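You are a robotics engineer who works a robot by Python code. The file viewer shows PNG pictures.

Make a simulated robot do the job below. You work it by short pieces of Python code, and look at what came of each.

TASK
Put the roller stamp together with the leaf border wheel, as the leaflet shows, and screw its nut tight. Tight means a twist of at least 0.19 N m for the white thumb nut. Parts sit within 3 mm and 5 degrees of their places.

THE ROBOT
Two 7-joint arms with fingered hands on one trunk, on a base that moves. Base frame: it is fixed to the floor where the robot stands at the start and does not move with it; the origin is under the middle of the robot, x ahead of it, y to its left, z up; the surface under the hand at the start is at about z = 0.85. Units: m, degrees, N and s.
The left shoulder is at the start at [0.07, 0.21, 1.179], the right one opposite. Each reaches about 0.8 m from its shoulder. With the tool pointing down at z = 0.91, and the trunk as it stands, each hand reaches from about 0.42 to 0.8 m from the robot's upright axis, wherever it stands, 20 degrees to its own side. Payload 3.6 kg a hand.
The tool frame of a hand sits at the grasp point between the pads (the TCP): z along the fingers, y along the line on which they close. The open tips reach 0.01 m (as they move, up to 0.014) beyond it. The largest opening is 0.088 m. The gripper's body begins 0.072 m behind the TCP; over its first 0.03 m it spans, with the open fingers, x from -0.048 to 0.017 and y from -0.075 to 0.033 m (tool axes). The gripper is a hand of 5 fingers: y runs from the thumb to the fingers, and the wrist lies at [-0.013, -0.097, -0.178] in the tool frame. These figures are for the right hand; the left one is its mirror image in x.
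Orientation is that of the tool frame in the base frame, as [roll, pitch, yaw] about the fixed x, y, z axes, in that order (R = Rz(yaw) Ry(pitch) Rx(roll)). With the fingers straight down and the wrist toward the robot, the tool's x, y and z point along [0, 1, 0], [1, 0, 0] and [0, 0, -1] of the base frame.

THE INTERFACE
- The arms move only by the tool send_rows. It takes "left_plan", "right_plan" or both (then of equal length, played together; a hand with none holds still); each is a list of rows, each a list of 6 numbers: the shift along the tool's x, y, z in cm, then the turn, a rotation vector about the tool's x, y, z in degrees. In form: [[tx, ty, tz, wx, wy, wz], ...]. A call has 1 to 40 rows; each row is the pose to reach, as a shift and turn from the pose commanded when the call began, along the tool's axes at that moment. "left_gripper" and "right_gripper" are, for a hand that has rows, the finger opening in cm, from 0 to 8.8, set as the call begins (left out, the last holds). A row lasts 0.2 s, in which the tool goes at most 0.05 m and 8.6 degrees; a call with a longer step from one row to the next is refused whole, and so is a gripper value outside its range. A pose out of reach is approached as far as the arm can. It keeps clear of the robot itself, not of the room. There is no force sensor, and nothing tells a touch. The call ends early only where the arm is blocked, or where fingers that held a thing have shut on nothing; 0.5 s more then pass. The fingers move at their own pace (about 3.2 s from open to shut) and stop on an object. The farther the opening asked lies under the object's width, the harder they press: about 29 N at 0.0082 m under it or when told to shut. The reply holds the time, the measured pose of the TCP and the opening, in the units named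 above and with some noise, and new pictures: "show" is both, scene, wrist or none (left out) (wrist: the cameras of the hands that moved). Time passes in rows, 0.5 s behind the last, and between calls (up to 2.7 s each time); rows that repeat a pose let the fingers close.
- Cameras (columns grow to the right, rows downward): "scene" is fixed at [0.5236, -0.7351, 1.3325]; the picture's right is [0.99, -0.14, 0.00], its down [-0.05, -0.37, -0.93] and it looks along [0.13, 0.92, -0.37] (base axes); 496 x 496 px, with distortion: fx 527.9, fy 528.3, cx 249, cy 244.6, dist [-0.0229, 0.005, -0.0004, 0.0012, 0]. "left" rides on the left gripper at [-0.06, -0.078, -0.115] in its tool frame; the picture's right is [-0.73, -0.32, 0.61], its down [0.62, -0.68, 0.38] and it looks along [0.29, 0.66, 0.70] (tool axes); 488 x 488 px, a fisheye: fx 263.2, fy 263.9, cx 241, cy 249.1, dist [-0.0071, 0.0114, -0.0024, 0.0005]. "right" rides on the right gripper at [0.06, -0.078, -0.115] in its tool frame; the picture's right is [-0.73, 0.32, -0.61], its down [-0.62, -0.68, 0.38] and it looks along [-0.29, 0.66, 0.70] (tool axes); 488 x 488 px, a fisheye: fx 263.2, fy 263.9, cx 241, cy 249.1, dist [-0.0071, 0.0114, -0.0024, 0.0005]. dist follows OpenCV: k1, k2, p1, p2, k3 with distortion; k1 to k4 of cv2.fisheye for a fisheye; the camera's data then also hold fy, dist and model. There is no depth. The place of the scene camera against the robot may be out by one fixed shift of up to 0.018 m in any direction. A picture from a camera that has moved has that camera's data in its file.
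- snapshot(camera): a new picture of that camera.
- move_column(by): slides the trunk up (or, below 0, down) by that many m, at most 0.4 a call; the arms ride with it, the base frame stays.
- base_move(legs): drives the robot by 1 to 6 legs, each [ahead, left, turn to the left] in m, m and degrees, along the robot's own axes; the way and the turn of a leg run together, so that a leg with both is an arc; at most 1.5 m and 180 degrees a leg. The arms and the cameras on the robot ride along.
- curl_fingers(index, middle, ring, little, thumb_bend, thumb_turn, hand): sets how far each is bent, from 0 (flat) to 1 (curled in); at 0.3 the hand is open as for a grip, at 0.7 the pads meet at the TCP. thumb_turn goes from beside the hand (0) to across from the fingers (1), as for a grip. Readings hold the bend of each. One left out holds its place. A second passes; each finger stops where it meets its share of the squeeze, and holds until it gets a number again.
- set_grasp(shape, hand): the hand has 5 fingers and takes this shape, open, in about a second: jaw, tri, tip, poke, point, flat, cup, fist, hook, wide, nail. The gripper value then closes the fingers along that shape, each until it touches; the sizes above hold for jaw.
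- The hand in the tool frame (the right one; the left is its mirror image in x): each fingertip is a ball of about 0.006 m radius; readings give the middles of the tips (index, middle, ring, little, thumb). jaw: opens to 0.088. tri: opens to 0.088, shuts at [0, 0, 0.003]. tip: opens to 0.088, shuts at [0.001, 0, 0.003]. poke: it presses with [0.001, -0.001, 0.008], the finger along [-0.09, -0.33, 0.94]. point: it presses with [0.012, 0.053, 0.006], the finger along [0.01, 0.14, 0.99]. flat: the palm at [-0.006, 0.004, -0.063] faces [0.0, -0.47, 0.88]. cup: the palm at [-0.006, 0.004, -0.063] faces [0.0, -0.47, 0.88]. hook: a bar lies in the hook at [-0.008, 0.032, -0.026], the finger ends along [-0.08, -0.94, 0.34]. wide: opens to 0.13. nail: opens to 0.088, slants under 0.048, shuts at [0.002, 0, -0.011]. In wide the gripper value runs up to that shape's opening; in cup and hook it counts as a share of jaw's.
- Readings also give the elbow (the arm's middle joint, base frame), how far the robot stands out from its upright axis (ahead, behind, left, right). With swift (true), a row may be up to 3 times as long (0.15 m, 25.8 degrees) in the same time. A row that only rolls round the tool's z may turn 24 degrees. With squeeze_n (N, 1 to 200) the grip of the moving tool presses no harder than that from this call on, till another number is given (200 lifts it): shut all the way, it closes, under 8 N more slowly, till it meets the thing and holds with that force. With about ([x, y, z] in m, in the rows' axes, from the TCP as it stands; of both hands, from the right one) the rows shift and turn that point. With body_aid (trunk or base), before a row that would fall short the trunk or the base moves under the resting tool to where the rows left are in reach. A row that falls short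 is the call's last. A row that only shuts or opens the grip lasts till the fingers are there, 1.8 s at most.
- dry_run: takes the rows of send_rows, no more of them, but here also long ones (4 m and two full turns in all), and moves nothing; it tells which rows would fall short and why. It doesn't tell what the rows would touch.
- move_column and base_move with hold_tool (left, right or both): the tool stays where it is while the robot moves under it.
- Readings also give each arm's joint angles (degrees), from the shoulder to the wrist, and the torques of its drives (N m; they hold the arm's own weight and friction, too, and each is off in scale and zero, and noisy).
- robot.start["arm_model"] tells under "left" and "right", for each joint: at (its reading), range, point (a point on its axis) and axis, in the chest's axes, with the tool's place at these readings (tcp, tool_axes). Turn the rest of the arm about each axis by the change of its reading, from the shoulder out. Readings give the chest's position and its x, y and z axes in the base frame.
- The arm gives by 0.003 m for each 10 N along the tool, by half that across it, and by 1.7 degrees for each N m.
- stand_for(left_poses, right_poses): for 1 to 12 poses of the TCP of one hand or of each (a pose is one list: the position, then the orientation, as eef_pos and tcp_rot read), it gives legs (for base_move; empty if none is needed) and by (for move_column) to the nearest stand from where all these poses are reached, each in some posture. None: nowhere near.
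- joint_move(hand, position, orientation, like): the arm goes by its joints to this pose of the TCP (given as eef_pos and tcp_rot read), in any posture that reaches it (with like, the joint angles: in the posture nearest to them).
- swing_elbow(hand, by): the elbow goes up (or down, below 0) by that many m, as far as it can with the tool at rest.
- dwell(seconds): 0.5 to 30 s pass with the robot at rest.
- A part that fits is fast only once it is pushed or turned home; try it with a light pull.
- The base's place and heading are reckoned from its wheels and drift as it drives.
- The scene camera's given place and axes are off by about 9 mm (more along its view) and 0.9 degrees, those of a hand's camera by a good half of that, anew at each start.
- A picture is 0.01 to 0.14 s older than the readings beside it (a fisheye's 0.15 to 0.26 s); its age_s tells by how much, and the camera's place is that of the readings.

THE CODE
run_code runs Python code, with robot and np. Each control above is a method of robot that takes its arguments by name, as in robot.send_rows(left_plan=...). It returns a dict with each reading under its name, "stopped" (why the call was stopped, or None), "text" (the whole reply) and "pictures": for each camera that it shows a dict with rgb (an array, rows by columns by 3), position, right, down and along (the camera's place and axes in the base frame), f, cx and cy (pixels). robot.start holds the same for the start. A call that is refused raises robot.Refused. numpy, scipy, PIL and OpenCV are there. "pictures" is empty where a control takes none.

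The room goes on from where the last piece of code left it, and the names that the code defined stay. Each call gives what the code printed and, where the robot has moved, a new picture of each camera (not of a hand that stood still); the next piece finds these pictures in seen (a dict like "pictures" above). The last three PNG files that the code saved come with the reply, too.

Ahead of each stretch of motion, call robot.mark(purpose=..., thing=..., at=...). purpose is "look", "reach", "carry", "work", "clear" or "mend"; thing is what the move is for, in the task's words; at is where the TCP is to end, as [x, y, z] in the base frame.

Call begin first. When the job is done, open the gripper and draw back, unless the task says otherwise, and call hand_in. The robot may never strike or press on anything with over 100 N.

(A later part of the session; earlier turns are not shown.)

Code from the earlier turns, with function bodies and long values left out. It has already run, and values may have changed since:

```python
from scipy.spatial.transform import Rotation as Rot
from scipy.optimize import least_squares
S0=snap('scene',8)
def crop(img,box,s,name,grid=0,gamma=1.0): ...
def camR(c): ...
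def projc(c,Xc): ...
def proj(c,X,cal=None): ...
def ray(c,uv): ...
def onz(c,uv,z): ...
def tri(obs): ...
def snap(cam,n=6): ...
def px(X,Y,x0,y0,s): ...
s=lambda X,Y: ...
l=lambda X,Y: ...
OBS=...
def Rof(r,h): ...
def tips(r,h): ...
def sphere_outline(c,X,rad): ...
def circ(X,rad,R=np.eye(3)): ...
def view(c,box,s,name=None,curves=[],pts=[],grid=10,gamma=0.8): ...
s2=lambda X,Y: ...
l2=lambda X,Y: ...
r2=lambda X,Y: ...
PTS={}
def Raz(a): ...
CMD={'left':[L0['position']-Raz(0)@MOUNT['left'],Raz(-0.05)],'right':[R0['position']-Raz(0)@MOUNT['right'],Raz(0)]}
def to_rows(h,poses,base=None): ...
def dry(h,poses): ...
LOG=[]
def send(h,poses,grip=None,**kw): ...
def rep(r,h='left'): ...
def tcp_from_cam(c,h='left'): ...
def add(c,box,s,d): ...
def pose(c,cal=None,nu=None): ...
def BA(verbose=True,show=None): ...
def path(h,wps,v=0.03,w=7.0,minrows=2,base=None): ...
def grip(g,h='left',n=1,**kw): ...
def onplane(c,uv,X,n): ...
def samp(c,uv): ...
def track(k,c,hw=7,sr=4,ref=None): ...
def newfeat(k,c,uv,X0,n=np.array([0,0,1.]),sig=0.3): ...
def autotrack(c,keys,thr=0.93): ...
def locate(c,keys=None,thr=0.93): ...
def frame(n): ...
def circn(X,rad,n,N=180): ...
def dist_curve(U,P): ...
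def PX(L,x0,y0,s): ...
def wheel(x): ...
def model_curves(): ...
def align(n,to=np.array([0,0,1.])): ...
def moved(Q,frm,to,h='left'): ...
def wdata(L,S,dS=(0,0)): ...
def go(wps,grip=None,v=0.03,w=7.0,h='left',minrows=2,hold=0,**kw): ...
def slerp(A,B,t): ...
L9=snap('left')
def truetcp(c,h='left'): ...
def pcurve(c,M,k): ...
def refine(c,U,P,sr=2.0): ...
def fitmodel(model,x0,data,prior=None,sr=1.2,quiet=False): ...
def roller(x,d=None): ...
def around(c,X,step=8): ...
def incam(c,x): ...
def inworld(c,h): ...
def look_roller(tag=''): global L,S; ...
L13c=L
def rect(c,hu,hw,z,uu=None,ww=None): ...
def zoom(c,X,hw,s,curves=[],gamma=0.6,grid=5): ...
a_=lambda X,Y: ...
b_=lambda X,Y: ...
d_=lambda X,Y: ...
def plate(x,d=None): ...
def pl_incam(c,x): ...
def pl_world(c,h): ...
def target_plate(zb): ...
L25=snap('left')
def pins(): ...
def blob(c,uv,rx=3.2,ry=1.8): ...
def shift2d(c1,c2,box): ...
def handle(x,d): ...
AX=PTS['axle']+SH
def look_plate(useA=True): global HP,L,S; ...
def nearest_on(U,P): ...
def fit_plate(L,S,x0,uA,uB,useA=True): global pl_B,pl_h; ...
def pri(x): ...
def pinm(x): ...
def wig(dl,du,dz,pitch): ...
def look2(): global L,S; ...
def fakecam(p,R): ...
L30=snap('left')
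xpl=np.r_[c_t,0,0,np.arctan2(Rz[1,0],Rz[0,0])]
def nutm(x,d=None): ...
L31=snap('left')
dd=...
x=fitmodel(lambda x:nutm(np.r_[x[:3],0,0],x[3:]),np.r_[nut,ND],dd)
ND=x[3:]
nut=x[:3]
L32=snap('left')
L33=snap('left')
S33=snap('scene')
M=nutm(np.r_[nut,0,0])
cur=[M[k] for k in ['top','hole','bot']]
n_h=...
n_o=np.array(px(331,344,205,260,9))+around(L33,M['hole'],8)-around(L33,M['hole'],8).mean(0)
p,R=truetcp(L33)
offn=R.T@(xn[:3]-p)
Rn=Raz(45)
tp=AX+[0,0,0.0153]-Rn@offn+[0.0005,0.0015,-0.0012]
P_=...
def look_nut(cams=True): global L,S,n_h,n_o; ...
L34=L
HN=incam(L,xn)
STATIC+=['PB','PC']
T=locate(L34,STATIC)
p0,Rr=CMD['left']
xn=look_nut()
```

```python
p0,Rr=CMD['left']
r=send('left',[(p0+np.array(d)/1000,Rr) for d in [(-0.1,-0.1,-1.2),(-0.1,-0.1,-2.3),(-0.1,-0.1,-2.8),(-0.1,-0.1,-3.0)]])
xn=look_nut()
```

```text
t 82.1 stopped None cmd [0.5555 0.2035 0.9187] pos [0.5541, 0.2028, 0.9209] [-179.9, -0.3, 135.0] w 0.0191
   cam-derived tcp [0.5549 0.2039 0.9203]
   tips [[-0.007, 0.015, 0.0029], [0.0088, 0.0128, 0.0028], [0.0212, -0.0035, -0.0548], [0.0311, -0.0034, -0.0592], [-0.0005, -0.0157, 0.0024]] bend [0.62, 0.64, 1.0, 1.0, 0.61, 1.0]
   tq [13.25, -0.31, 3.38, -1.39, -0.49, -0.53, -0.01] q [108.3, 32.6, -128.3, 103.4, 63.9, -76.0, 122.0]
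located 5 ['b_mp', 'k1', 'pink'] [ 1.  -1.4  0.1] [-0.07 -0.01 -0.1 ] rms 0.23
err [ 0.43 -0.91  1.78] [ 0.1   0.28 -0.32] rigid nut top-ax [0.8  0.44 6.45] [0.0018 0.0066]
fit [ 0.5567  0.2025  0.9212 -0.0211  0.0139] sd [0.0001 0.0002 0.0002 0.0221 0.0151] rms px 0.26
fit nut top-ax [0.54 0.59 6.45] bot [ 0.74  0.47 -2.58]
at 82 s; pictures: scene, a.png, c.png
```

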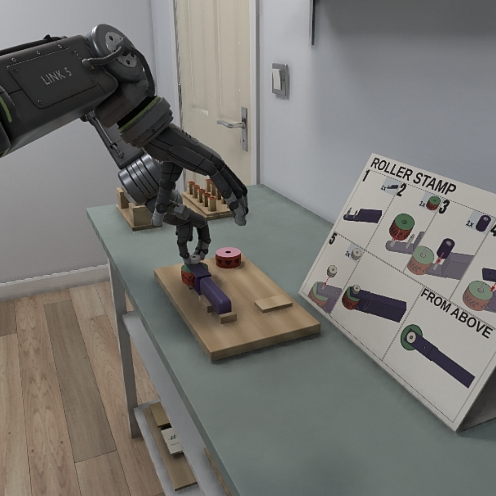

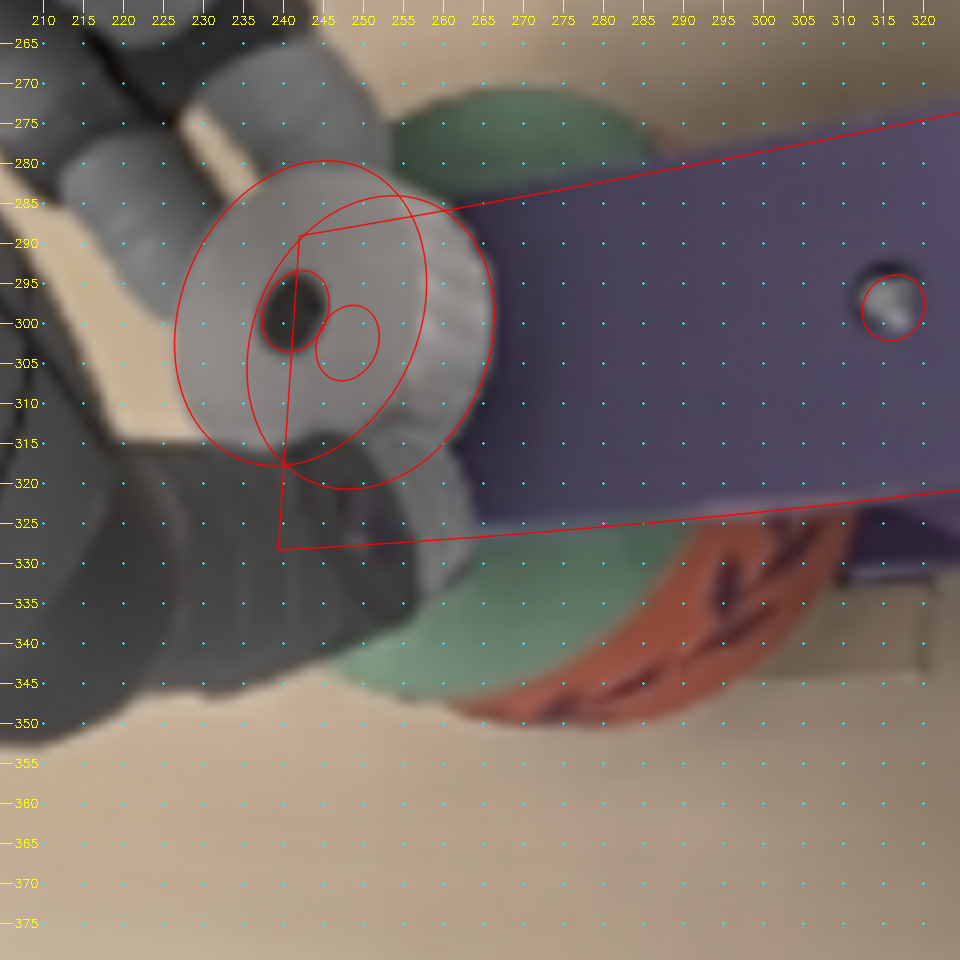

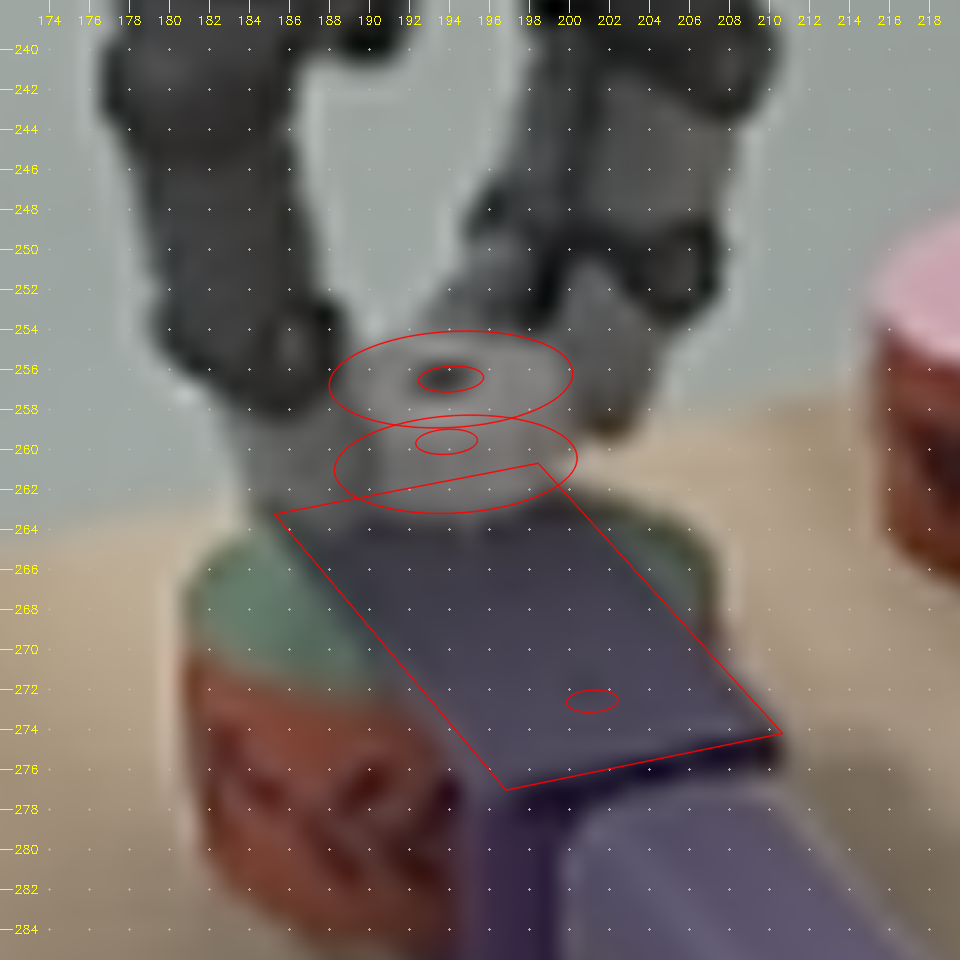

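```python
AM=robot.start['arm_model']['left']
def fk(q):
    R=np.eye(3);t=np.zeros(3);P=[];A=[];Fr=[]
    for i in range(7):
        p=R@np.array(AM['point'][i])+t;a=R@np.array(AM['axis'][i]);a/=np.linalg.norm(a);P.append(p);A.append(a)
        Q=Rot.from_rotvec(a*np.radians(q[i]-AM['at'][i])).as_matrix();R=Q@R;t=Q@(t-p)+p;Fr.append(R.copy())
    tcp=R@np.array(AM['tcp'])+t
    J=np.array([np.r_[np.cross(a,tcp-p),a] for p,a in zip(P,A)]).T
    return tcp,J,np.array(A),Fr
def gravreg(q):
    _,_,A,Fr=fk(q);Y=np.zeros((7,21))
    for i in range(7):
        for j in range(i,7): Y[i,3*j:3*j+3]=np.cross([0,0,1.],A[i])@Fr[j]
    return np.c_[Y,np.eye(7)]
sg=np.array([0.5,0.45,0.35,0.35,0.13,0.08,0.05])
D=[(l[0]['left_joint angles'],np.array(l[0]['left_joint torques']),l[0]['time']) for l in LOG]
Y=np.concatenate([gravreg(q)/sg[:,None] for q,t,_ in D]);y=np.concatenate([t/sg for q,t,_ in D])
th=least_squares(lambda x:np.r_[Y@x-y,x[:21]/30,x[21:]/(sg*1.5)],np.zeros(28),loss='cauchy').x
th=least_squares(lambda x:np.r_[Y@x-y,x[:21]/30,x[21:]/(sg*1.5)],np.linalg.lstsq(Y,y,rcond=1e-4)[0],loss='cauchy').x
def wrench(r):
    q=r['left_joint angles'];e=np.array(r['left_joint torques'])-gravreg(q)@th;J=fk(q)[1]
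    A=np.r_[-J.T/sg[:,None],np.diag(1/np.array([20,20,20,0.08,0.08,0.5]))];return np.linalg.lstsq(A,np.r_[e/sg,np.zeros(6)],rcond=None)[0],e
for l in LOG:
    w,e=wrench(l[0]);print(l[0]['time'],w.round(2),e.round(2))
```

```text
4.1 [ 1.35 -0.53 -1.41 -0.02  0.   -0.04] [ 0.77  0.37  0.12  0.32 -0.01 -0.14  0.04]
5.9 [ 0.23 -0.41 -0.47  0.02  0.    0.01] [-0.14  0.37  0.24 -0.12  0.05 -0.01 -0.02]
8.2 [ 0.11 -0.11 -0.45 -0.01 -0.   -0.06] [ 0.3   0.02  0.15  0.03 -0.05  0.    0.05]
10.4 [-0.47  0.07  0.47 -0.03 -0.01 -0.09] [-0.06 -0.37 -0.02 -0.23 -0.09 -0.07  0.05]
12.0 [-0.11  1.96  1.04  0.    0.01 -0.02] [-0.59 -0.93 -0.31  0.6   0.22  0.24  0.07]
13.4 [ 0.01 -0.66 -0.63  0.04 -0.    0.05] [ 0.06  0.62  0.25 -0.33  0.08  0.05 -0.04]
14.9 [-0.14  0.29  0.07 -0.02  0.   -0.06] [-0.13 -0.25  0.17  0.16 -0.08  0.01  0.05]
16.5 [ 0.81 -0.23  0.86 -0.01 -0.01 -0.02] [-0.52 -0.02 -0.54 -0.07  0.02 -0.25 -0.  ]
18.2 [ 0.45 -0.2  -0.59 -0.01 -0.   -0.  ] [ 0.26  0.05  0.11  0.09  0.01 -0.02  0.01]
22.1 [-0.05 -0.01 -0.01  0.   -0.01  0.02] [ 0.1  -0.03 -0.   -0.08  0.02  0.02 -0.02]
23.8 [-1.06  0.24  1.17 -0.02 -0.    0.01] [-0.42 -0.4  -0.18 -0.2  -0.07  0.06 -0.01]
25.7 [ 0.51 -0.23 -0.42  0.01  0.01 -0.01] [ 0.19  0.43 -0.11  0.2  -0.   -0.05  0.01]
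28.6 [ 0.05  0.55 -0.15 -0.    0.   -0.04] [ 0.58 -0.28 -0.21  0.15  0.04  0.09  0.05]
29.5 [-0.92  0.4   1.05 -0.01  0.   -0.01] [-0.48 -0.33 -0.07 -0.14 -0.06  0.07  0.01]
30.7 [-1.43 -0.79  7.36  0.02  0.    0.07] [-3.32  0.85 -2.56 -0.67  0.39 -0.17 -0.1 ]
31.7 [-1.33  0.16 -0.03 -0.01 -0.01  0.03] [ 0.41 -0.31  0.33 -0.43 -0.16  0.1  -0.02]
33.5 [-0.43  0.47  1.85 -0.   -0.01 -0.03] [-0.29 -0.35 -0.76 -0.22  0.2   0.05  0.02]
35.2 [-0.04  0.08 -0.25 -0.    0.   -0.02] [ 0.2  -0.05  0.06  0.01 -0.02  0.01  0.02]
38.3 [-1.17  0.19  0.73 -0.02  0.   -0.03] [-0.36 -0.17  0.1  -0.32 -0.12  0.07  0.03]
39.3 [ 0.28  0.41  5.92  0.   -0.02  0.07] [-3.89 -0.41 -1.26  0.02  0.59 -0.13 -0.11]
41.0 [ 0.22  0.28  6.42 -0.02  0.   -0.02] [-3.96 -0.3  -1.79  0.15  0.53 -0.23 -0.04]
42.1 [-0.05 -0.48 -0.63  0.02 -0.    0.05] [ 0.53  0.57  0.04 -0.04 -0.04  0.01 -0.04]
43.1 [ 0.72 -0.44 -1.39  0.02  0.01 -0.05] [ 0.74  0.67  0.17  0.3  -0.04 -0.09  0.04]
44.1 [-0.17  0.05  1.3  -0.01 -0.    0.05] [-0.93 -0.15 -0.16 -0.06  0.06 -0.   -0.06]
46.3 [ 1.19 -0.45 -1.25  0.03  0.    0.03] [ 0.45  0.58  0.22  0.38  0.05 -0.09 -0.03]
48.8 [-0.12 -0.33 -0.08  0.01  0.    0.01] [ 0.12  0.43 -0.04 -0.01 -0.03 -0.02 -0.01]
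50.3 [ 0.56  1.18  5.5   0.01  0.   -0.02] [-3.6  -0.54 -1.17  0.61  0.64 -0.04  0.  ]
52.2 [ 0.25  0.51  5.48 -0.01  0.02 -0.02] [-3.59 -0.05 -1.33  0.58  0.42 -0.14 -0.01]
53.1 [-0.05 -0.02 -0.3  -0.01 -0.01  0.05] [ 0.59 -0.24 -0.31 -0.13  0.01  0.04 -0.05]
53.9 [ 1.23 -0.57 -1.34  0.03  0.    0.04] [ 0.4   0.68  0.31  0.33  0.04 -0.1  -0.04]
58.0 [ 0.83 -0.22 -0.82  0.02  0.01  0.02] [ 0.15  0.39  0.09  0.26  0.02  0.03 -0.  ]
59.3 [ 0.17 -0.34 -1.08 -0.02 -0.01  0.01] [ 0.89 -0.15  0.26 -0.13 -0.03 -0.02 -0.02]
59.9 [-1.67  0.42  0.81 -0.01  0.01 -0.04] [-0.02 -0.18  0.07 -0.32 -0.16  0.04  0.05]
60.8 [-0.46  0.11 -0.29  0.03 -0.   -0.04] [-0.06  0.29  0.4  -0.18 -0.01  0.07  0.07]
62.7 [-1.92  1.17  2.13  0.   -0.01  0.01] [-0.66 -0.64 -0.21 -0.32  0.04  0.11  0.01]
63.8 [-0.34 -0.01  1.36 -0.02 -0.02 -0.  ] [-0.   -0.41 -0.62 -0.41  0.16 -0.13 -0.04]
64.5 [-0.82 -0.35  5.79  0.03  0.01  0.02] [-2.59  0.6  -2.38 -0.64  0.29 -0.36 -0.09]
66.0 [ 0.66 -0.54  1.84 -0.01 -0.02 -0.04] [-0.56 -0.   -1.11 -0.34  0.27 -0.31 -0.04]
68.3 [-0.16 -0.04 -0.09 -0.    0.01  0.01] [ 0.12  0.05 -0.02  0.1  -0.09  0.01 -0.01]
72.5 [ 0.24 -0.21 -0.62  0.02  0.01  0.08] [ 0.18  0.42  0.17  0.41 -0.07  0.05 -0.05]
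73.6 [-0.54  0.11  0.41  0.03  0.02  0.01] [-0.24  0.67 -0.04  0.44 -0.13  0.08  0.02]
75.7 [ 0.31  0.06  0.46 -0.    0.01  0.01] [-0.29 -0.07 -0.25  0.21  0.06 -0.01 -0.01]
79.9 [ 0.12 -0.14 -0.5   0.01  0.   -0.  ] [ 0.09  0.24  0.18 -0.   -0.04 -0.05  0.  ]
81.1 [-0.34  0.19  0.28 -0.01  0.01 -0.06] [-0.23 -0.09  0.07  0.06 -0.07  0.01  0.06]
82.1 [ 0.23 -2.15  0.96  0.03  0.02 -0.03] [-0.16  1.34 -1.17  0.12  0.   -0.35  0.01]
at 82 s; pictures: none, as the robot has not moved
```

```python
p0,Rr=CMD['left']
r=send('left',[(p0+np.array(d)/1000,Rr) for d in [(-0.1,-0.4,-1.0),(-0.1,-0.4,-1.7),(-0.1,-0.4,-2.0)]])
print(wrench(r)[0]);xn=look_nut()
print([l for l in r['text'].split('\n') if 'allow' in l])
```

```text
t 82.8 stopped None cmd [0.5554 0.2031 0.9167] pos [0.5547, 0.2027, 0.9208] [180.0, -0.2, 135.0] w 0.0192
   cam-derived tcp [0.5543 0.2026 0.9196]
   tips [[-0.007, 0.015, 0.0029], [0.0088, 0.0128, 0.0028], [0.0212, -0.0035, -0.0548], [0.0311, -0.0034, -0.0592], [-0.0005, -0.0157, 0.0024]] bend [0.62, 0.64, 1.0, 1.0, 0.61, 1.0]
   tq [11.21, -1.71, 3.47, -1.25, -0.17, -0.06, -0.07] q [108.1, 32.5, -128.3, 103.2, 63.8, -76.0, 122.1]
[-0.1415 -0.2405  4.2343 -0.0112 -0.0045  0.0068]
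located 5 ['b_mp', 'k1', 'pink'] [ 1.2 -0.3  0.1] [-0.03 -0.02 -0.14] rms 0.17
err [ 0.11 -0.57  3.22] [ 0.16  0.25 -0.26] rigid nut top-ax [0.38 0.39 5.88] [0.0014 0.0056]
fit [ 0.5564  0.2027  0.9207 -0.0352  0.0163] sd [0.0001 0.0002 0.0002 0.0212 0.0158] rms px 0.28
fit nut top-ax [0.19 0.73 5.95] bot [ 0.5   0.58 -3.07]
["left joints allow a turn about the tool's z of: [70.0, -50.0]"]
at 83 s; pictures: scene, a.png, c.png
```

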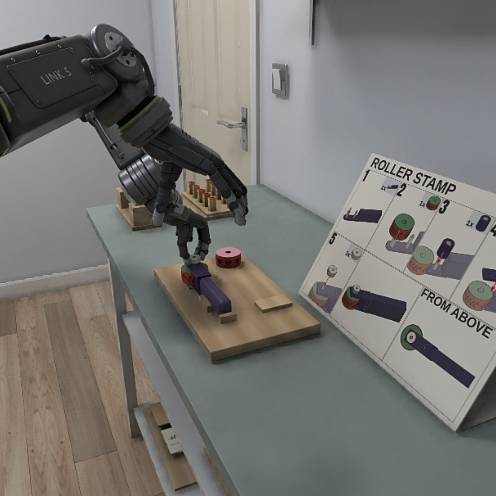

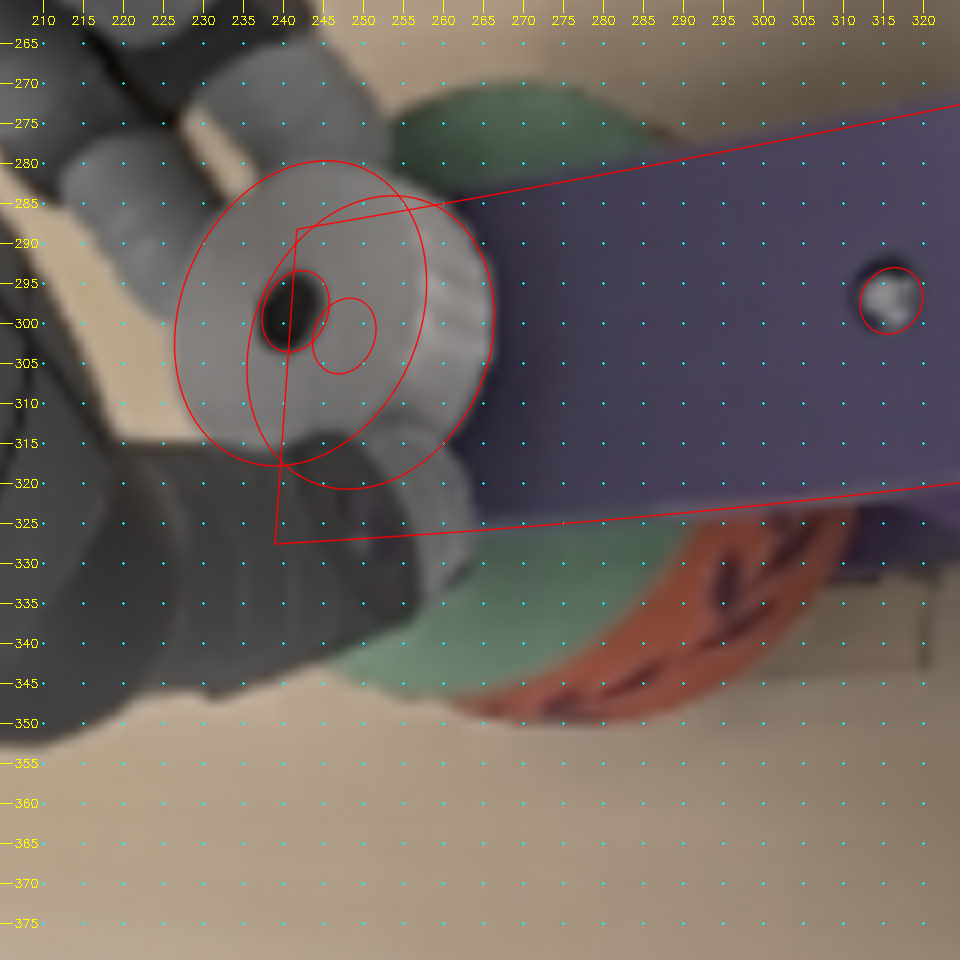

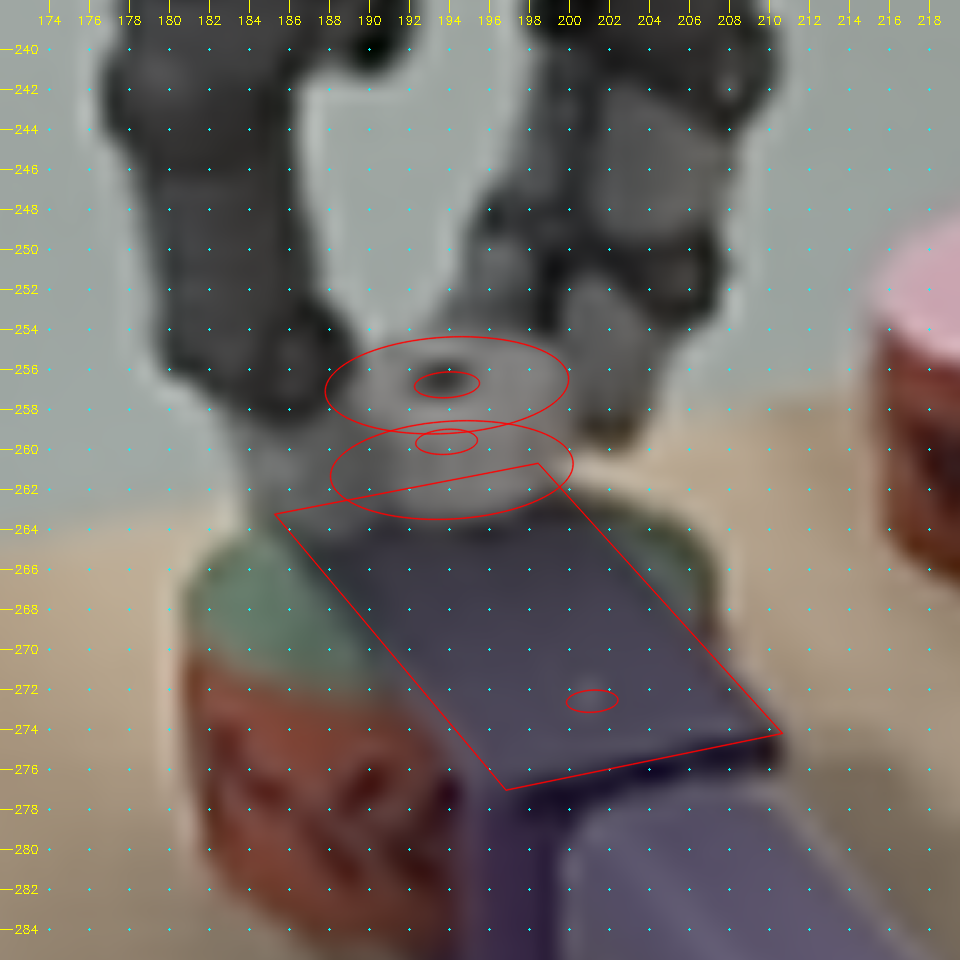

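```python
OFF=np.array([-0.0019,0.0002,0])
CEN=CMD['left'][0]+CMD['left'][1]@OFF; print(CEN)
def npose(a,z): return (np.r_[CEN[:2],z]-Raz(a)@OFF,Raz(a))
for end in [-45,-90,-110,-130]:
    print(end,dry('left',[npose(a,0.9165) for a in np.linspace(45,end,int((45-end)/8)+2)[1:]])['text'].split('\n')[0])
print(dry('left',[npose(a,0.9165) for a in list(np.arange(35,-111,-10))+list(np.arange(-95,76,10))])['text'].split('\n')[0])
print(r['text'])
```

```text
[0.5569 0.2019 0.9167]
-45 every row is in reach
-90 every row is in reach
-110 every row is in reach
-130 left hand would fall short: row 22 (row 22: joint 5, 6 at its end (1 is at the shoulder); short by 0.001 m and 4.0 degrees; no clear posture reaches the last pose from here; it does with the base 0.1 m ahead and 0.0 to the left; it does with the tool turned by [12.0, -10.0, 0.0] degrees about the base axes; with body_aid the robot looks for a place from which the rows are in reach)
every row is in reach
time: 82.8
left_eef_pos: [0.5547, 0.2027, 0.9208]
left_tcp_rot: [180.0, -0.2, 135.0]
left_width: 0.0192
left_shape: tri
left_bend: [0.62, 0.64, 1.0, 1.0, 0.61, 1.0]
left_fingertips: [[-0.007, 0.015, 0.0029], [0.0088, 0.0128, 0.0028], [0.0212, -0.0035, -0.0548], [0.0311, -0.0034, -0.0592], [-0.0005, -0.0157, 0.0024]]
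left_joint angles: [108.1, 32.5, -128.3, 103.2, 63.8, -76.0, 122.1]
left_joint torques: [11.21, -1.71, 3.47, -1.25, -0.17, -0.06, -0.07]
left_elbow: [0.3331, 0.3555, 1.2389]
right_eef_pos: [0.5554, -0.1254, 1.1188]
right_tcp_rot: [-180.0, -0.1, 90.0]
right_width: 0.0877
right_shape: jaw
right_bend: [0.3, 0.3, 0.3, 0.3, 0.3, 0.97]
right_fingertips: [[0.0058, 0.0487, 0.0018], [-0.0086, 0.05, 0.0031], [-0.0229, 0.0501, 0.0006], [-0.0358, 0.0475, -0.0155], [-0.0002, -0.0498, 0.0008]]
right_joint angles: [108.6, 40.7, -91.1, 105.2, 72.9, -81.2, 65.9]
right_joint torques: [12.18, -1.92, 5.03, -1.55, -0.5, 0.31, -0.15]
right_elbow: [0.3082, -0.3869, 1.2544]
left joints allow a turn about the tool's z of: [70.0, -50.0]
trunk travel left (down, up): [-0.71, 0.23]
robot x, y, heading: [0.0001, -0.0029, -0.1]
stands out: [0.618, 0.267, 0.431, 0.452]
chest position: [0.0043, -0.001, 1.1752]
chest axes: [[1.0, 0.0001, -0.0028], [-0.0001, 1.0, 0.0004], [0.0028, -0.0004, 1.0]]
at 83 s; pictures: scene
```

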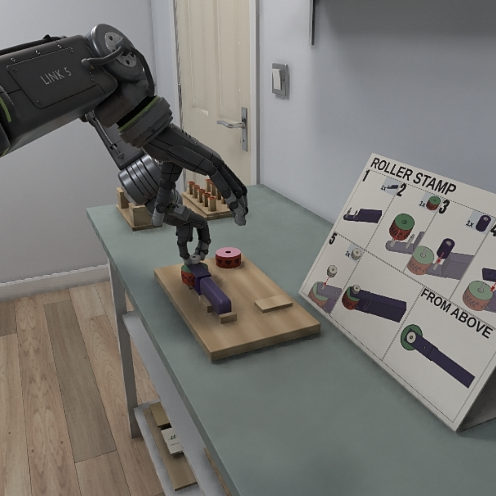

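```python
AZ=45.
def profile(total,step):
    n=int(np.ceil(abs(total)/step+1.3)); v=np.ones(n); 
    if n>=4: v[0]=0.5;v[-2]=0.8;v[-1]=0.4
    return np.cumsum(v)/v.sum()
def turn(to,dz,step=8.4,grip=None,**kw):
    global AZ
    z0=CMD['left'][0][2]; d0=CMD['left'][0]-npose(AZ,z0)[0]
    P_=[]
    for f in profile(to-AZ,step):
        p,R=npose(AZ+(to-AZ)*f,z0+dz*f);P_.append((p+d0*max(0,1-3*f),R))
    r=send('left',P_,grip,**kw);AZ=to;print('wrench',wrench(r)[0].round(2));return r
robot.mark(purpose='work',thing='white thumb nut',at=[CEN[0],CEN[1],0.916])
r=turn(-30,-0.0002)
xn=look_nut()
```

```text
t 85.6 stopped None cmd [0.5577 0.2037 0.9165] pos [0.5557, 0.2022, 0.919] [179.9, -0.2, 60.3] w 0.0192
   cam-derived tcp [0.5559 0.2038 0.9191]
   tips [[-0.007, 0.015, 0.0029], [0.0088, 0.0128, 0.0028], [0.0212, -0.0035, -0.0548], [0.0311, -0.0034, -0.0592], [-0.0005, -0.0157, 0.0024]] bend [0.62, 0.64, 1.0, 1.0, 0.61, 1.0]
   tq [10.17, -1.63, 4.1, -1.37, -0.27, 0.24, -0.11] q [104.8, 52.7, -123.6, 103.7, 73.5, -32.7, 31.6]
wrench [-1.51 -0.78  4.1   0.04  0.01  0.04]
located 30 ['junc', 'b_mm', 'b_mp', 'k1', 'k3', 'lgreen', 'lnut', 'cross', 'PC'] [-0.1 -2.1  0. ] [-0.05  0.21  0.56] rms 0.18
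err [-1.93 -0.58  2.76] [ 0.19 -0.06  0.61] rigid nut top-ax [-0.39  0.09  5.23] [0.0063 0.0019]
fit [ 0.5564  0.2024  0.9201 -0.0253  0.0428] sd [0.0003 0.0001 0.0003 0.0183 0.0238] rms px 0.34
fit nut top-ax [0.17 0.44 5.41] bot [ 0.4   0.05 -3.61]
at 86 s; pictures: scene, left, a.png, c.png
```

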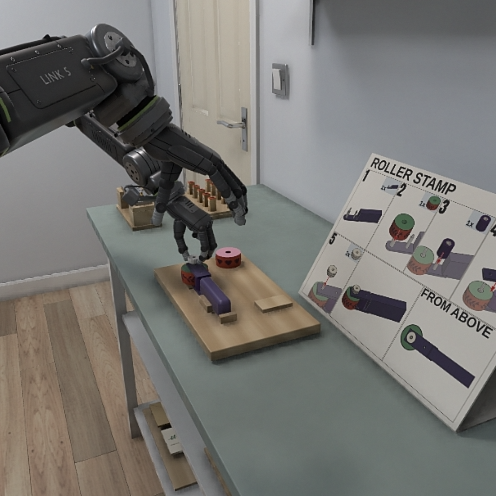

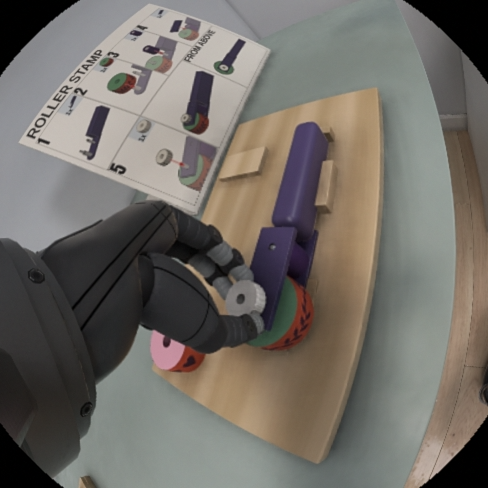

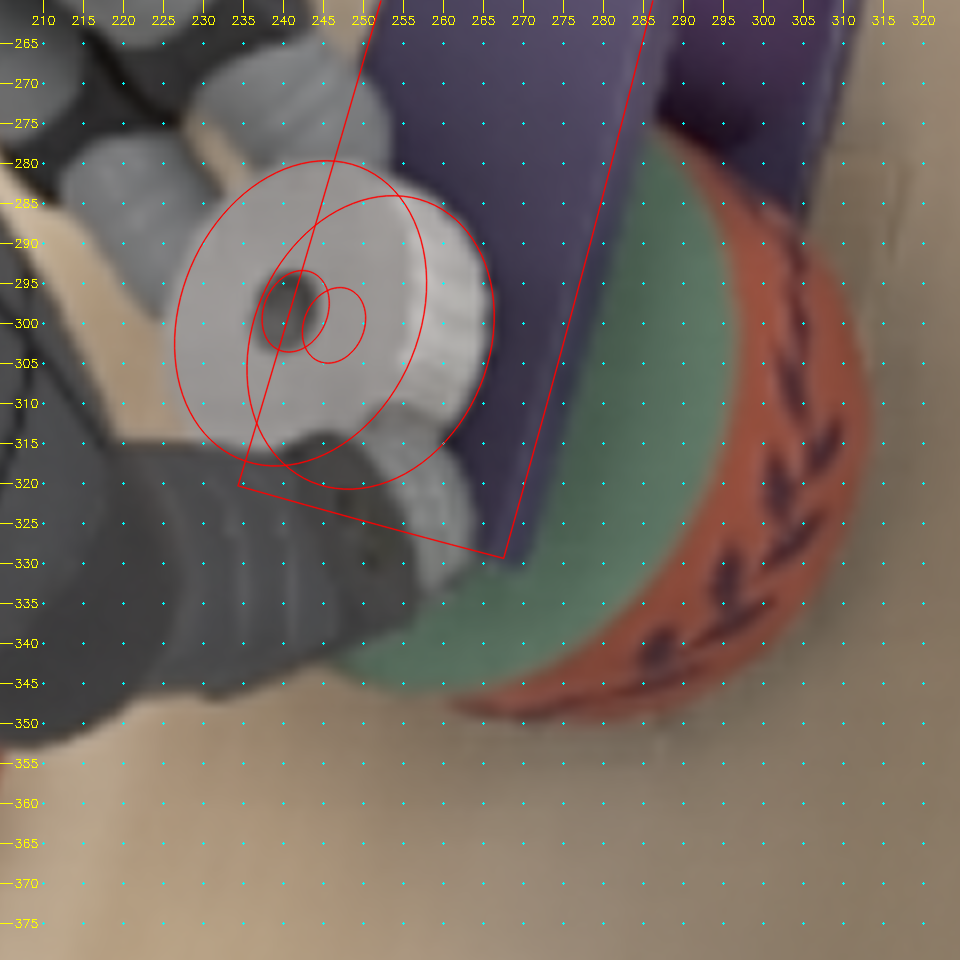

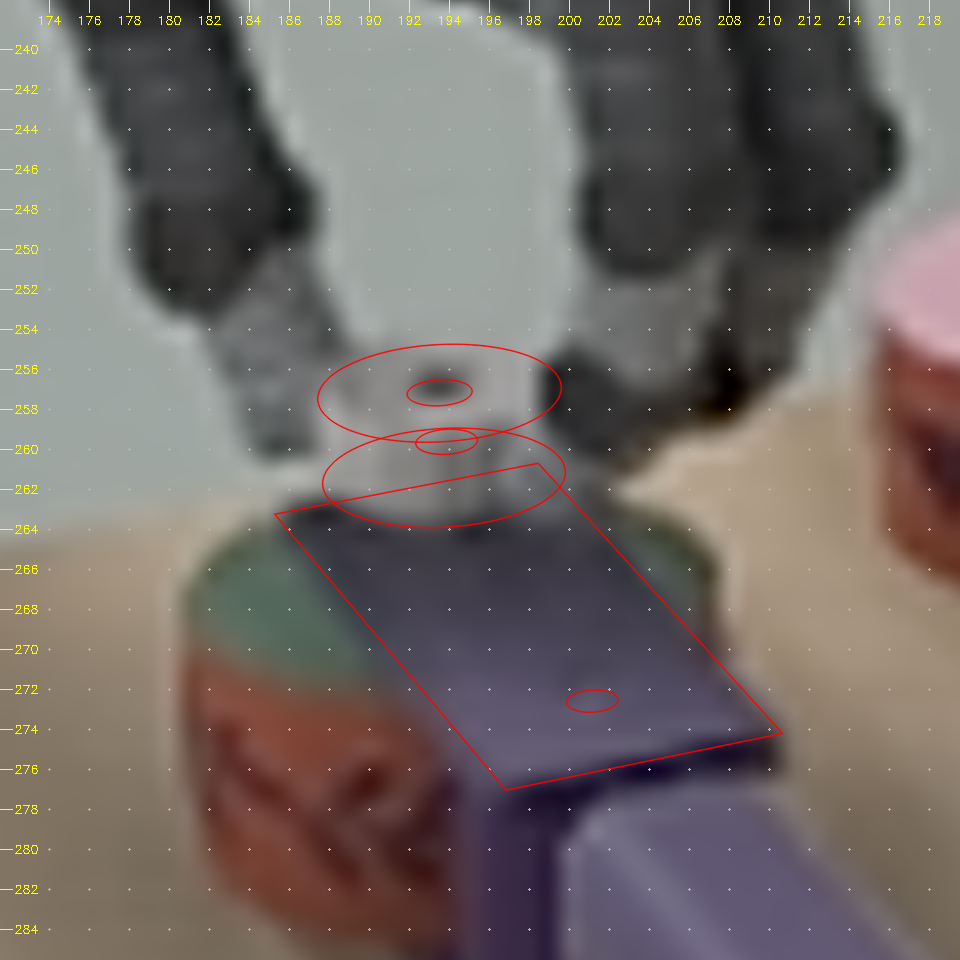

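```python
def nutz(S,v0):
    b=blob(S,(193.7,v0),2.8,1.4);b=blob(S,b,2.8,1.4); t,v=ray(S,b); X=t+v*(AX[1]-t[1])/v[1]; print('nut hole px',b,'rel axle',((X-AX)*1000).round(2)); return X
nutz(S,256.8)
for end in [-105,-115]:
    print(end,dry('left',[npose(a,0.9165) for a in np.linspace(AZ,end,int((AZ-end)/8)+2)[1:]])['text'].split('\n')[0])
ok='every row' in dry('left',[npose(a,0.9165) for a in np.linspace(AZ,-105,11)[1:]])['text']
if ok:
    r=turn(-105,-0.0002)
    xn=look_nut();print(r['left_elbow'],r['chest position'])
```

```text
nut hole px [193.5567 256.5263] rel axle [-0.18  0.    6.55]
-105 every row is in reach
-115 every row is in reach
t 88.4 stopped None cmd [0.5588 0.2016 0.9163] pos [0.5578, 0.2021, 0.9201] [179.7, 0.1, -14.7] w 0.019
   cam-derived tcp [0.5562 0.2018 0.9193]
   tips [[-0.007, 0.015, 0.0029], [0.0088, 0.0128, 0.0028], [0.0212, -0.0035, -0.0548], [0.0311, -0.0034, -0.0592], [-0.0005, -0.0157, 0.0024]] bend [0.62, 0.64, 1.0, 1.0, 0.61, 1.0]
   tq [13.33, -0.51, 4.41, -0.51, -0.15, 0.57, -0.11] q [87.0, 40.5, -99.9, 65.9, 130.9, -74.3, -88.7]
wrench [-2.19  0.39  4.   -0.02  0.01 -0.01]
located 1 ['b_mp'] [ 0.2  1.  -0.1] [ 0.05 -0.02 -0.01] rms 0.05
err [-2.32  1.21  2.91] [-0.07  0.11  0.19] rigid nut top-ax [-0.73  0.59  5.19] [ 0.0088 -0.0045]
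fit [0.5557 0.2022 0.9201 0.0319 0.0595] sd [0.0001 0.0003 0.0003 0.0236 0.0212] rms px 0.33
fit nut top-ax [-0.5   0.31  5.38] bot [-0.78 -0.23 -3.63]
[0.3218, 0.3848, 1.1554] [0.0025, 0.0008, 1.1743]
at 88 s; pictures: scene, left, a.png, c.png
```

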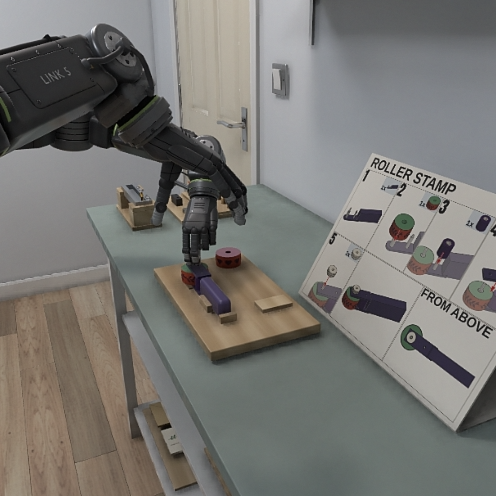

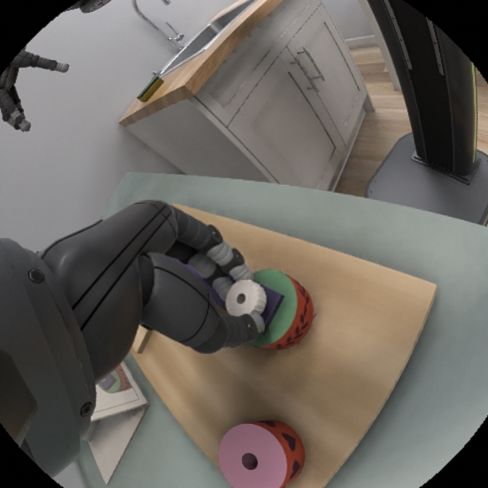

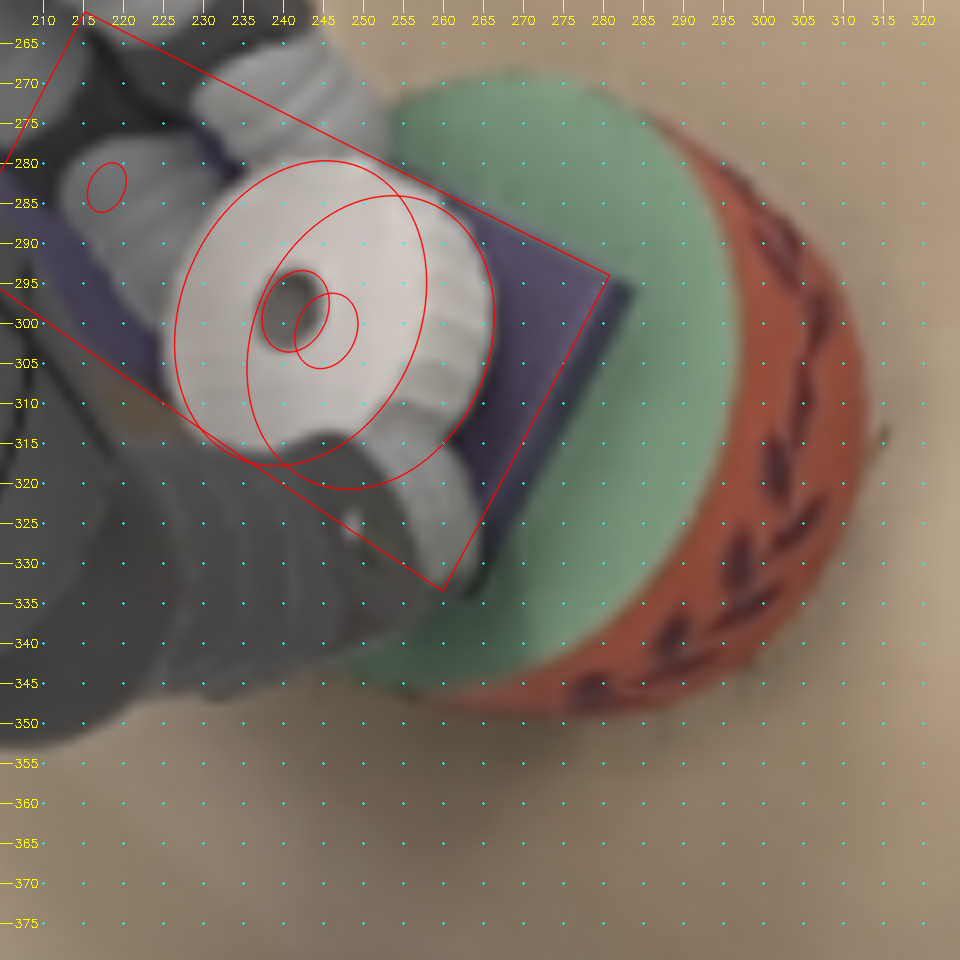

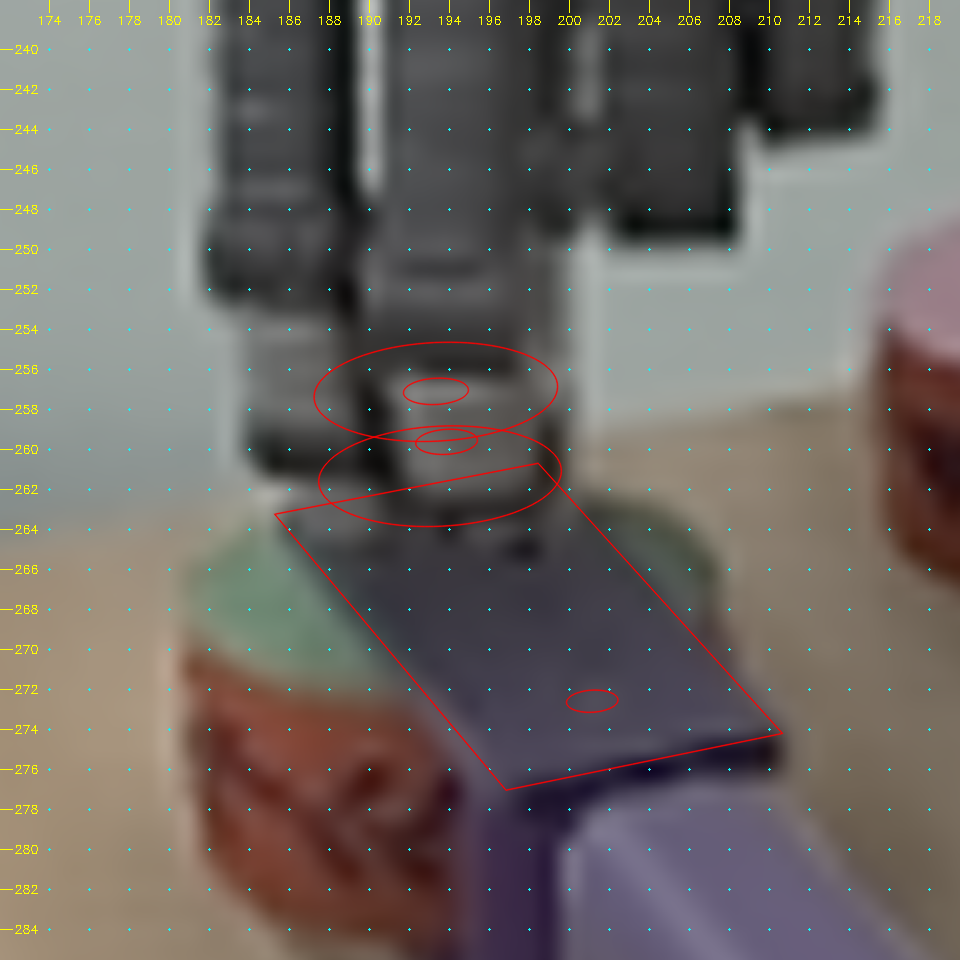

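```python
OFF=np.array([-0.0015,-0.0003,0]); CEN=np.array([0.5568,0.2019,0])
def back_rows(to,z,step=17):
    a0=AZ; n=int(np.ceil((to-a0-13)/step)); mid=np.linspace(a0+7,to-6,n+1)
    return [(np.r_[CEN[:2],z],Raz(a)) for a in mid]+[npose(to,z)]
def back(to,z,show='none'):
    global AZ
    P_=back_rows(to,z); d=dry('left',P_)['text'].split('\n')[0]
    assert 'every row' in d,d
    grip(3.1,show='none')
    r=send('left',P_,show=show);AZ=to;print('wrench',wrench(r)[0].round(2));return r
print(dry('left',back_rows(75,0.917)+[npose(a,0.9165) for a in np.linspace(75,-105,24)[1:]])['text'].split('\n')[0])
r=back(75,0.917,show='wrist')
L=snap('left');S=snap('scene',12);locate(L,STATIC)
p,R=truetcp(L);print(p,(p-CMD['left'][0])*1000)
M=nutm(np.r_[AX+[0,0,0.006],0,0]);Mp=plate(xpl);cur=[M[k] for k in ['top','hole','bot']]+[Mp[k] for k in ['top','B']]
view(L,(205,250,335,370),8,'a.png',cur,gamma=0.7,grid=5)
view(S,(172,238,220,286),20,'c.png',cur,gamma=0.7,grid=2);
```

```text
left hand would fall short: row 12, 13 (row 12: joint 5, 6 at its end (1 is at the shoulder); short by 0.001 m and 158.0 degrees; another posture of the arm reaches the last pose; with body_aid the robot looks for a place from which the rows are in reach)
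Traceback (most recent call last):
  File "code65", line 13, in <module>
    r=back(75,0.917,show='wrist')
  File "code65", line 9, in back
    assert 'every row' in d,d
           ^^^^^^^^^^^^^^^^
AssertionError: left hand would fall short: row 12 (row 12: joint 5, 6 at its end (1 is at the shoulder); short by 0.001 m and 158.0 degrees; another posture of the arm reaches the last pose; with body_aid the robot looks for a place from which the rows are in reach)
at 88 s; pictures: scene
```

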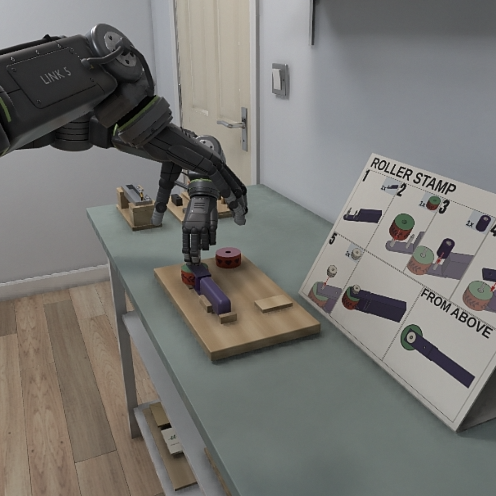

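```python
print(dry('left',back_rows(70,0.917)+[npose(a,0.9165) for a in np.linspace(70,-105,24)[1:]])['text'].split('\n')[0])
r=back(70,0.917,show='wrist')
L=snap('left');S=snap('scene',12);locate(L,STATIC)
p,R=truetcp(L);print(p,(p-CMD['left'][0])*1000)
M=nutm(np.r_[AX+[0,0,0.006],0,0]);Mp=plate(xpl);cur=[M[k] for k in ['top','hole','bot']]+[Mp[k] for k in ['top','B']]
view(L,(205,250,335,370),8,'a.png',cur,gamma=0.7,grid=5)
view(S,(172,238,220,286),20,'c.png',cur,gamma=0.7,grid=2);
```

```text
every row is in reach
t 90.5 stopped None cmd [0.5588 0.2016 0.9163] pos [0.5566, 0.2017, 0.9178] [179.8, 0.0, -14.7] w 0.0305
   tips [[-0.0075, 0.0206, 0.0042], [0.008, 0.0204, 0.0028], [0.0211, -0.0057, -0.0472], [0.0319, -0.0067, -0.0519], [0.0002, -0.022, 0.003]] bend [0.56, 0.56, 0.95, 0.96, 0.56, 1.0]
   tq [14.93, -0.9, 5.24, -0.54, 0.36, 0.08, 0.03] q [86.9, 40.6, -100.0, 66.0, 130.7, -74.1, -88.8]
t 93.5 stopped None cmd [0.5555 0.2027 0.917 ] pos [0.5547, 0.2006, 0.918] [-180.0, 0.2, 159.9] w 0.0306
   cam-derived tcp [0.5539 0.2024 0.9195]
   tips [[-0.0069, 0.0211, 0.0032], [0.008, 0.0204, 0.0028], [0.0211, -0.0057, -0.0472], [0.0319, -0.0067, -0.0519], [0.0002, -0.022, 0.003]] bend [0.56, 0.56, 0.95, 0.96, 0.56, 1.0]
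   tq [13.93, -1.41, 3.68, -2.33, -0.36, -0.32, -0.01] q [112.0, 20.5, -136.5, 93.5, 83.3, -78.6, 139.3]
wrench [ 0.24  0.27 -0.07 -0.02 -0.   -0.03]
Traceback (most recent call last):
  File "code66", line 4, in <module>
    L=snap('left');S=snap('scene',12);locate(L,STATIC)
                                      ~~~~~~^^^^^^^^^^
  File "code12", line 21, in locate
    sol=least_squares(res,np.zeros(6),x_scale=1e-3,loss='soft_l1'); c['nu']=sol.x
  File "code12", line 20, in res
    R,t=pose(c,None,n); return np.r_[((projc(c,(X-t)@R)-U)/0.25).ravel(),n/np.r_[[0.0006]*3,[np.radians(0.1)]*3]]
                                                ~^~
ValueError: operands could not be broadcast together with shapes (0,) (3,)
at 94 s; pictures: scene, left
```

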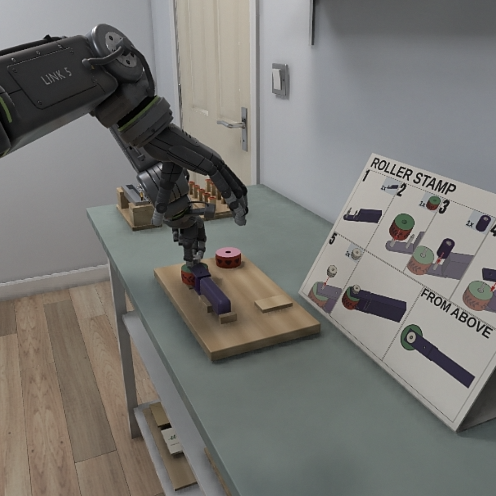

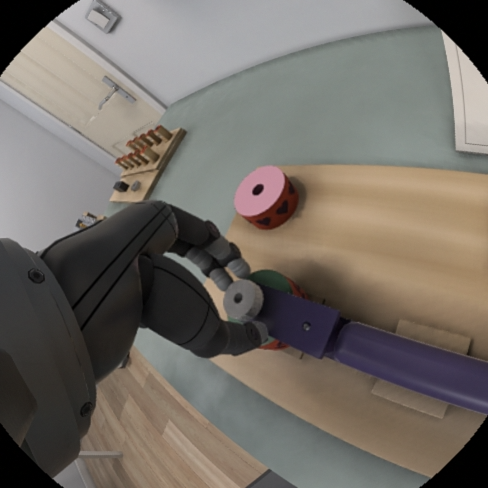

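```python
def nut_height(L,draw=None):
    # camera shift from the wheel's outline and the plate's edges, then the nut's height on the axle
    Mp=plate(xpl+[0,0,0.0004,0,0,0]); W=wheel(np.r_[AX[:2],0.8985,0,0])
    def model(x):
        Q=Rot.from_rotvec([0,0,x[4]]).as_matrix(); f=lambda P:(P-AX)@Q.T+AX+x[:3]
        N=nutm(np.r_[AX+[0,0,x[3]],0,0]); return {'w':f(W['top']),'wb':f(W['bot']),'hullp':f(Mp['hull']),'hole':f(N['hole']),'hulln':f(N['hull'])}
    pts={'w':PX([(400,103),(450,78),(510,68),(570,76),(620,98),(700,190),(730,280),(730,380),(700,480),(650,560),(580,630),(500,672),(420,688),(370,680)],205,260,8),
     'wb':PX([(780,205),(830,275),(865,370),(862,460),(830,550),(770,635),(690,692),(600,716)],205,260,8),
     'hullp':PX([(490,214),(530,234),(580,258),(620,325),(590,380),(550,455),(510,530)],205,260,8)}
    x=np.array([0,0,0,nut_height.z,0]);L.pop('nu',None)
    pr=lambda x:np.r_[x[:3]/0.0015,x[4]/0.01,(x[3]-nut_height.z)/0.005]
    for it in range(3):
        x=fitmodel(model,x,[(L,k,U) for k,U in pts.items()],pr,sr=2.5 if it==0 else 1.2,quiet=True);M=model(x)
        pts={k:nearest_on(U,pcurve(L,M,k)) for k,U in pts.items()}
    pts['hole']=around(L,M['hole'],8)
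    for it in range(2):
        x=fitmodel(model,x,[(L,k,U) for k,U in pts.items()],pr,sr=1.2,quiet=True);M=model(x);pts['hole']=around(L,M['hole'],8)
    nut_height.z=x[3];print('nut top above thread end mm',round(x[3]*1000,2),'cam shift',(x[:3]*1000).round(1))
    if draw: view(L,(205,260,325,360),8,draw,[M['w'],M['wb'],M['hole'],M['hullp'],M['hulln']],gamma=0.7,grid=5)
    return x
nut_height.z=0.0058
r=grip(0,squeeze_n=8,show='none');print(wrench(r)[0].round(2))
r=turn(-105,-0.0009)
L=snap('left');nut_height(L,'a.png');print(r['chest position'])
```

```text
t 95.2 stopped None cmd [0.5555 0.2027 0.917 ] pos [0.5547, 0.2007, 0.9181] [-179.9, 0.0, 159.9] w 0.0201
   tips [[-0.0065, 0.0146, 0.0032], [0.007, 0.0151, 0.0028], [0.0216, -0.0059, -0.052], [0.03, -0.0061, -0.0572], [0.0005, -0.016, 0.0019]] bend [0.62, 0.62, 0.99, 1.0, 0.6, 1.0]
   tq [14.66, -0.84, 3.95, -2.14, -0.48, -0.3, -0.03] q [111.9, 20.5, -136.5, 93.5, 83.4, -78.7, 139.2]
[ 0.15  0.3  -1.03  0.01  0.01  0.03]
t 100.4 stopped None cmd [0.5582 0.2012 0.9161] pos [0.5555, 0.2015, 0.9165] [179.8, 0.1, -14.7] w 0.0192
   cam-derived tcp [0.5554 0.2023 0.9174]
   tips [[-0.0066, 0.0147, 0.0037], [0.0082, 0.0153, 0.0027], [0.0216, -0.0041, -0.0556], [0.031, -0.004, -0.0592], [0.001, -0.0157, 0.0018]] bend [0.62, 0.63, 1.0, 1.0, 0.61, 1.0]
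   tq [14.96, -1.95, 5.31, -0.12, 0.5, 0.48, -0.13] q [87.3, 40.6, -100.9, 66.6, 131.3, -73.4, -89.0]
wrench [-1.61  2.32  0.95 -0.02 -0.    0.08]
nut top above thread end mm 4.27 cam shift [-1.   1.1  4.1]
[0.0028, -0.0001, 1.1751]
at 100 s; pictures: scene, left, a.png
```

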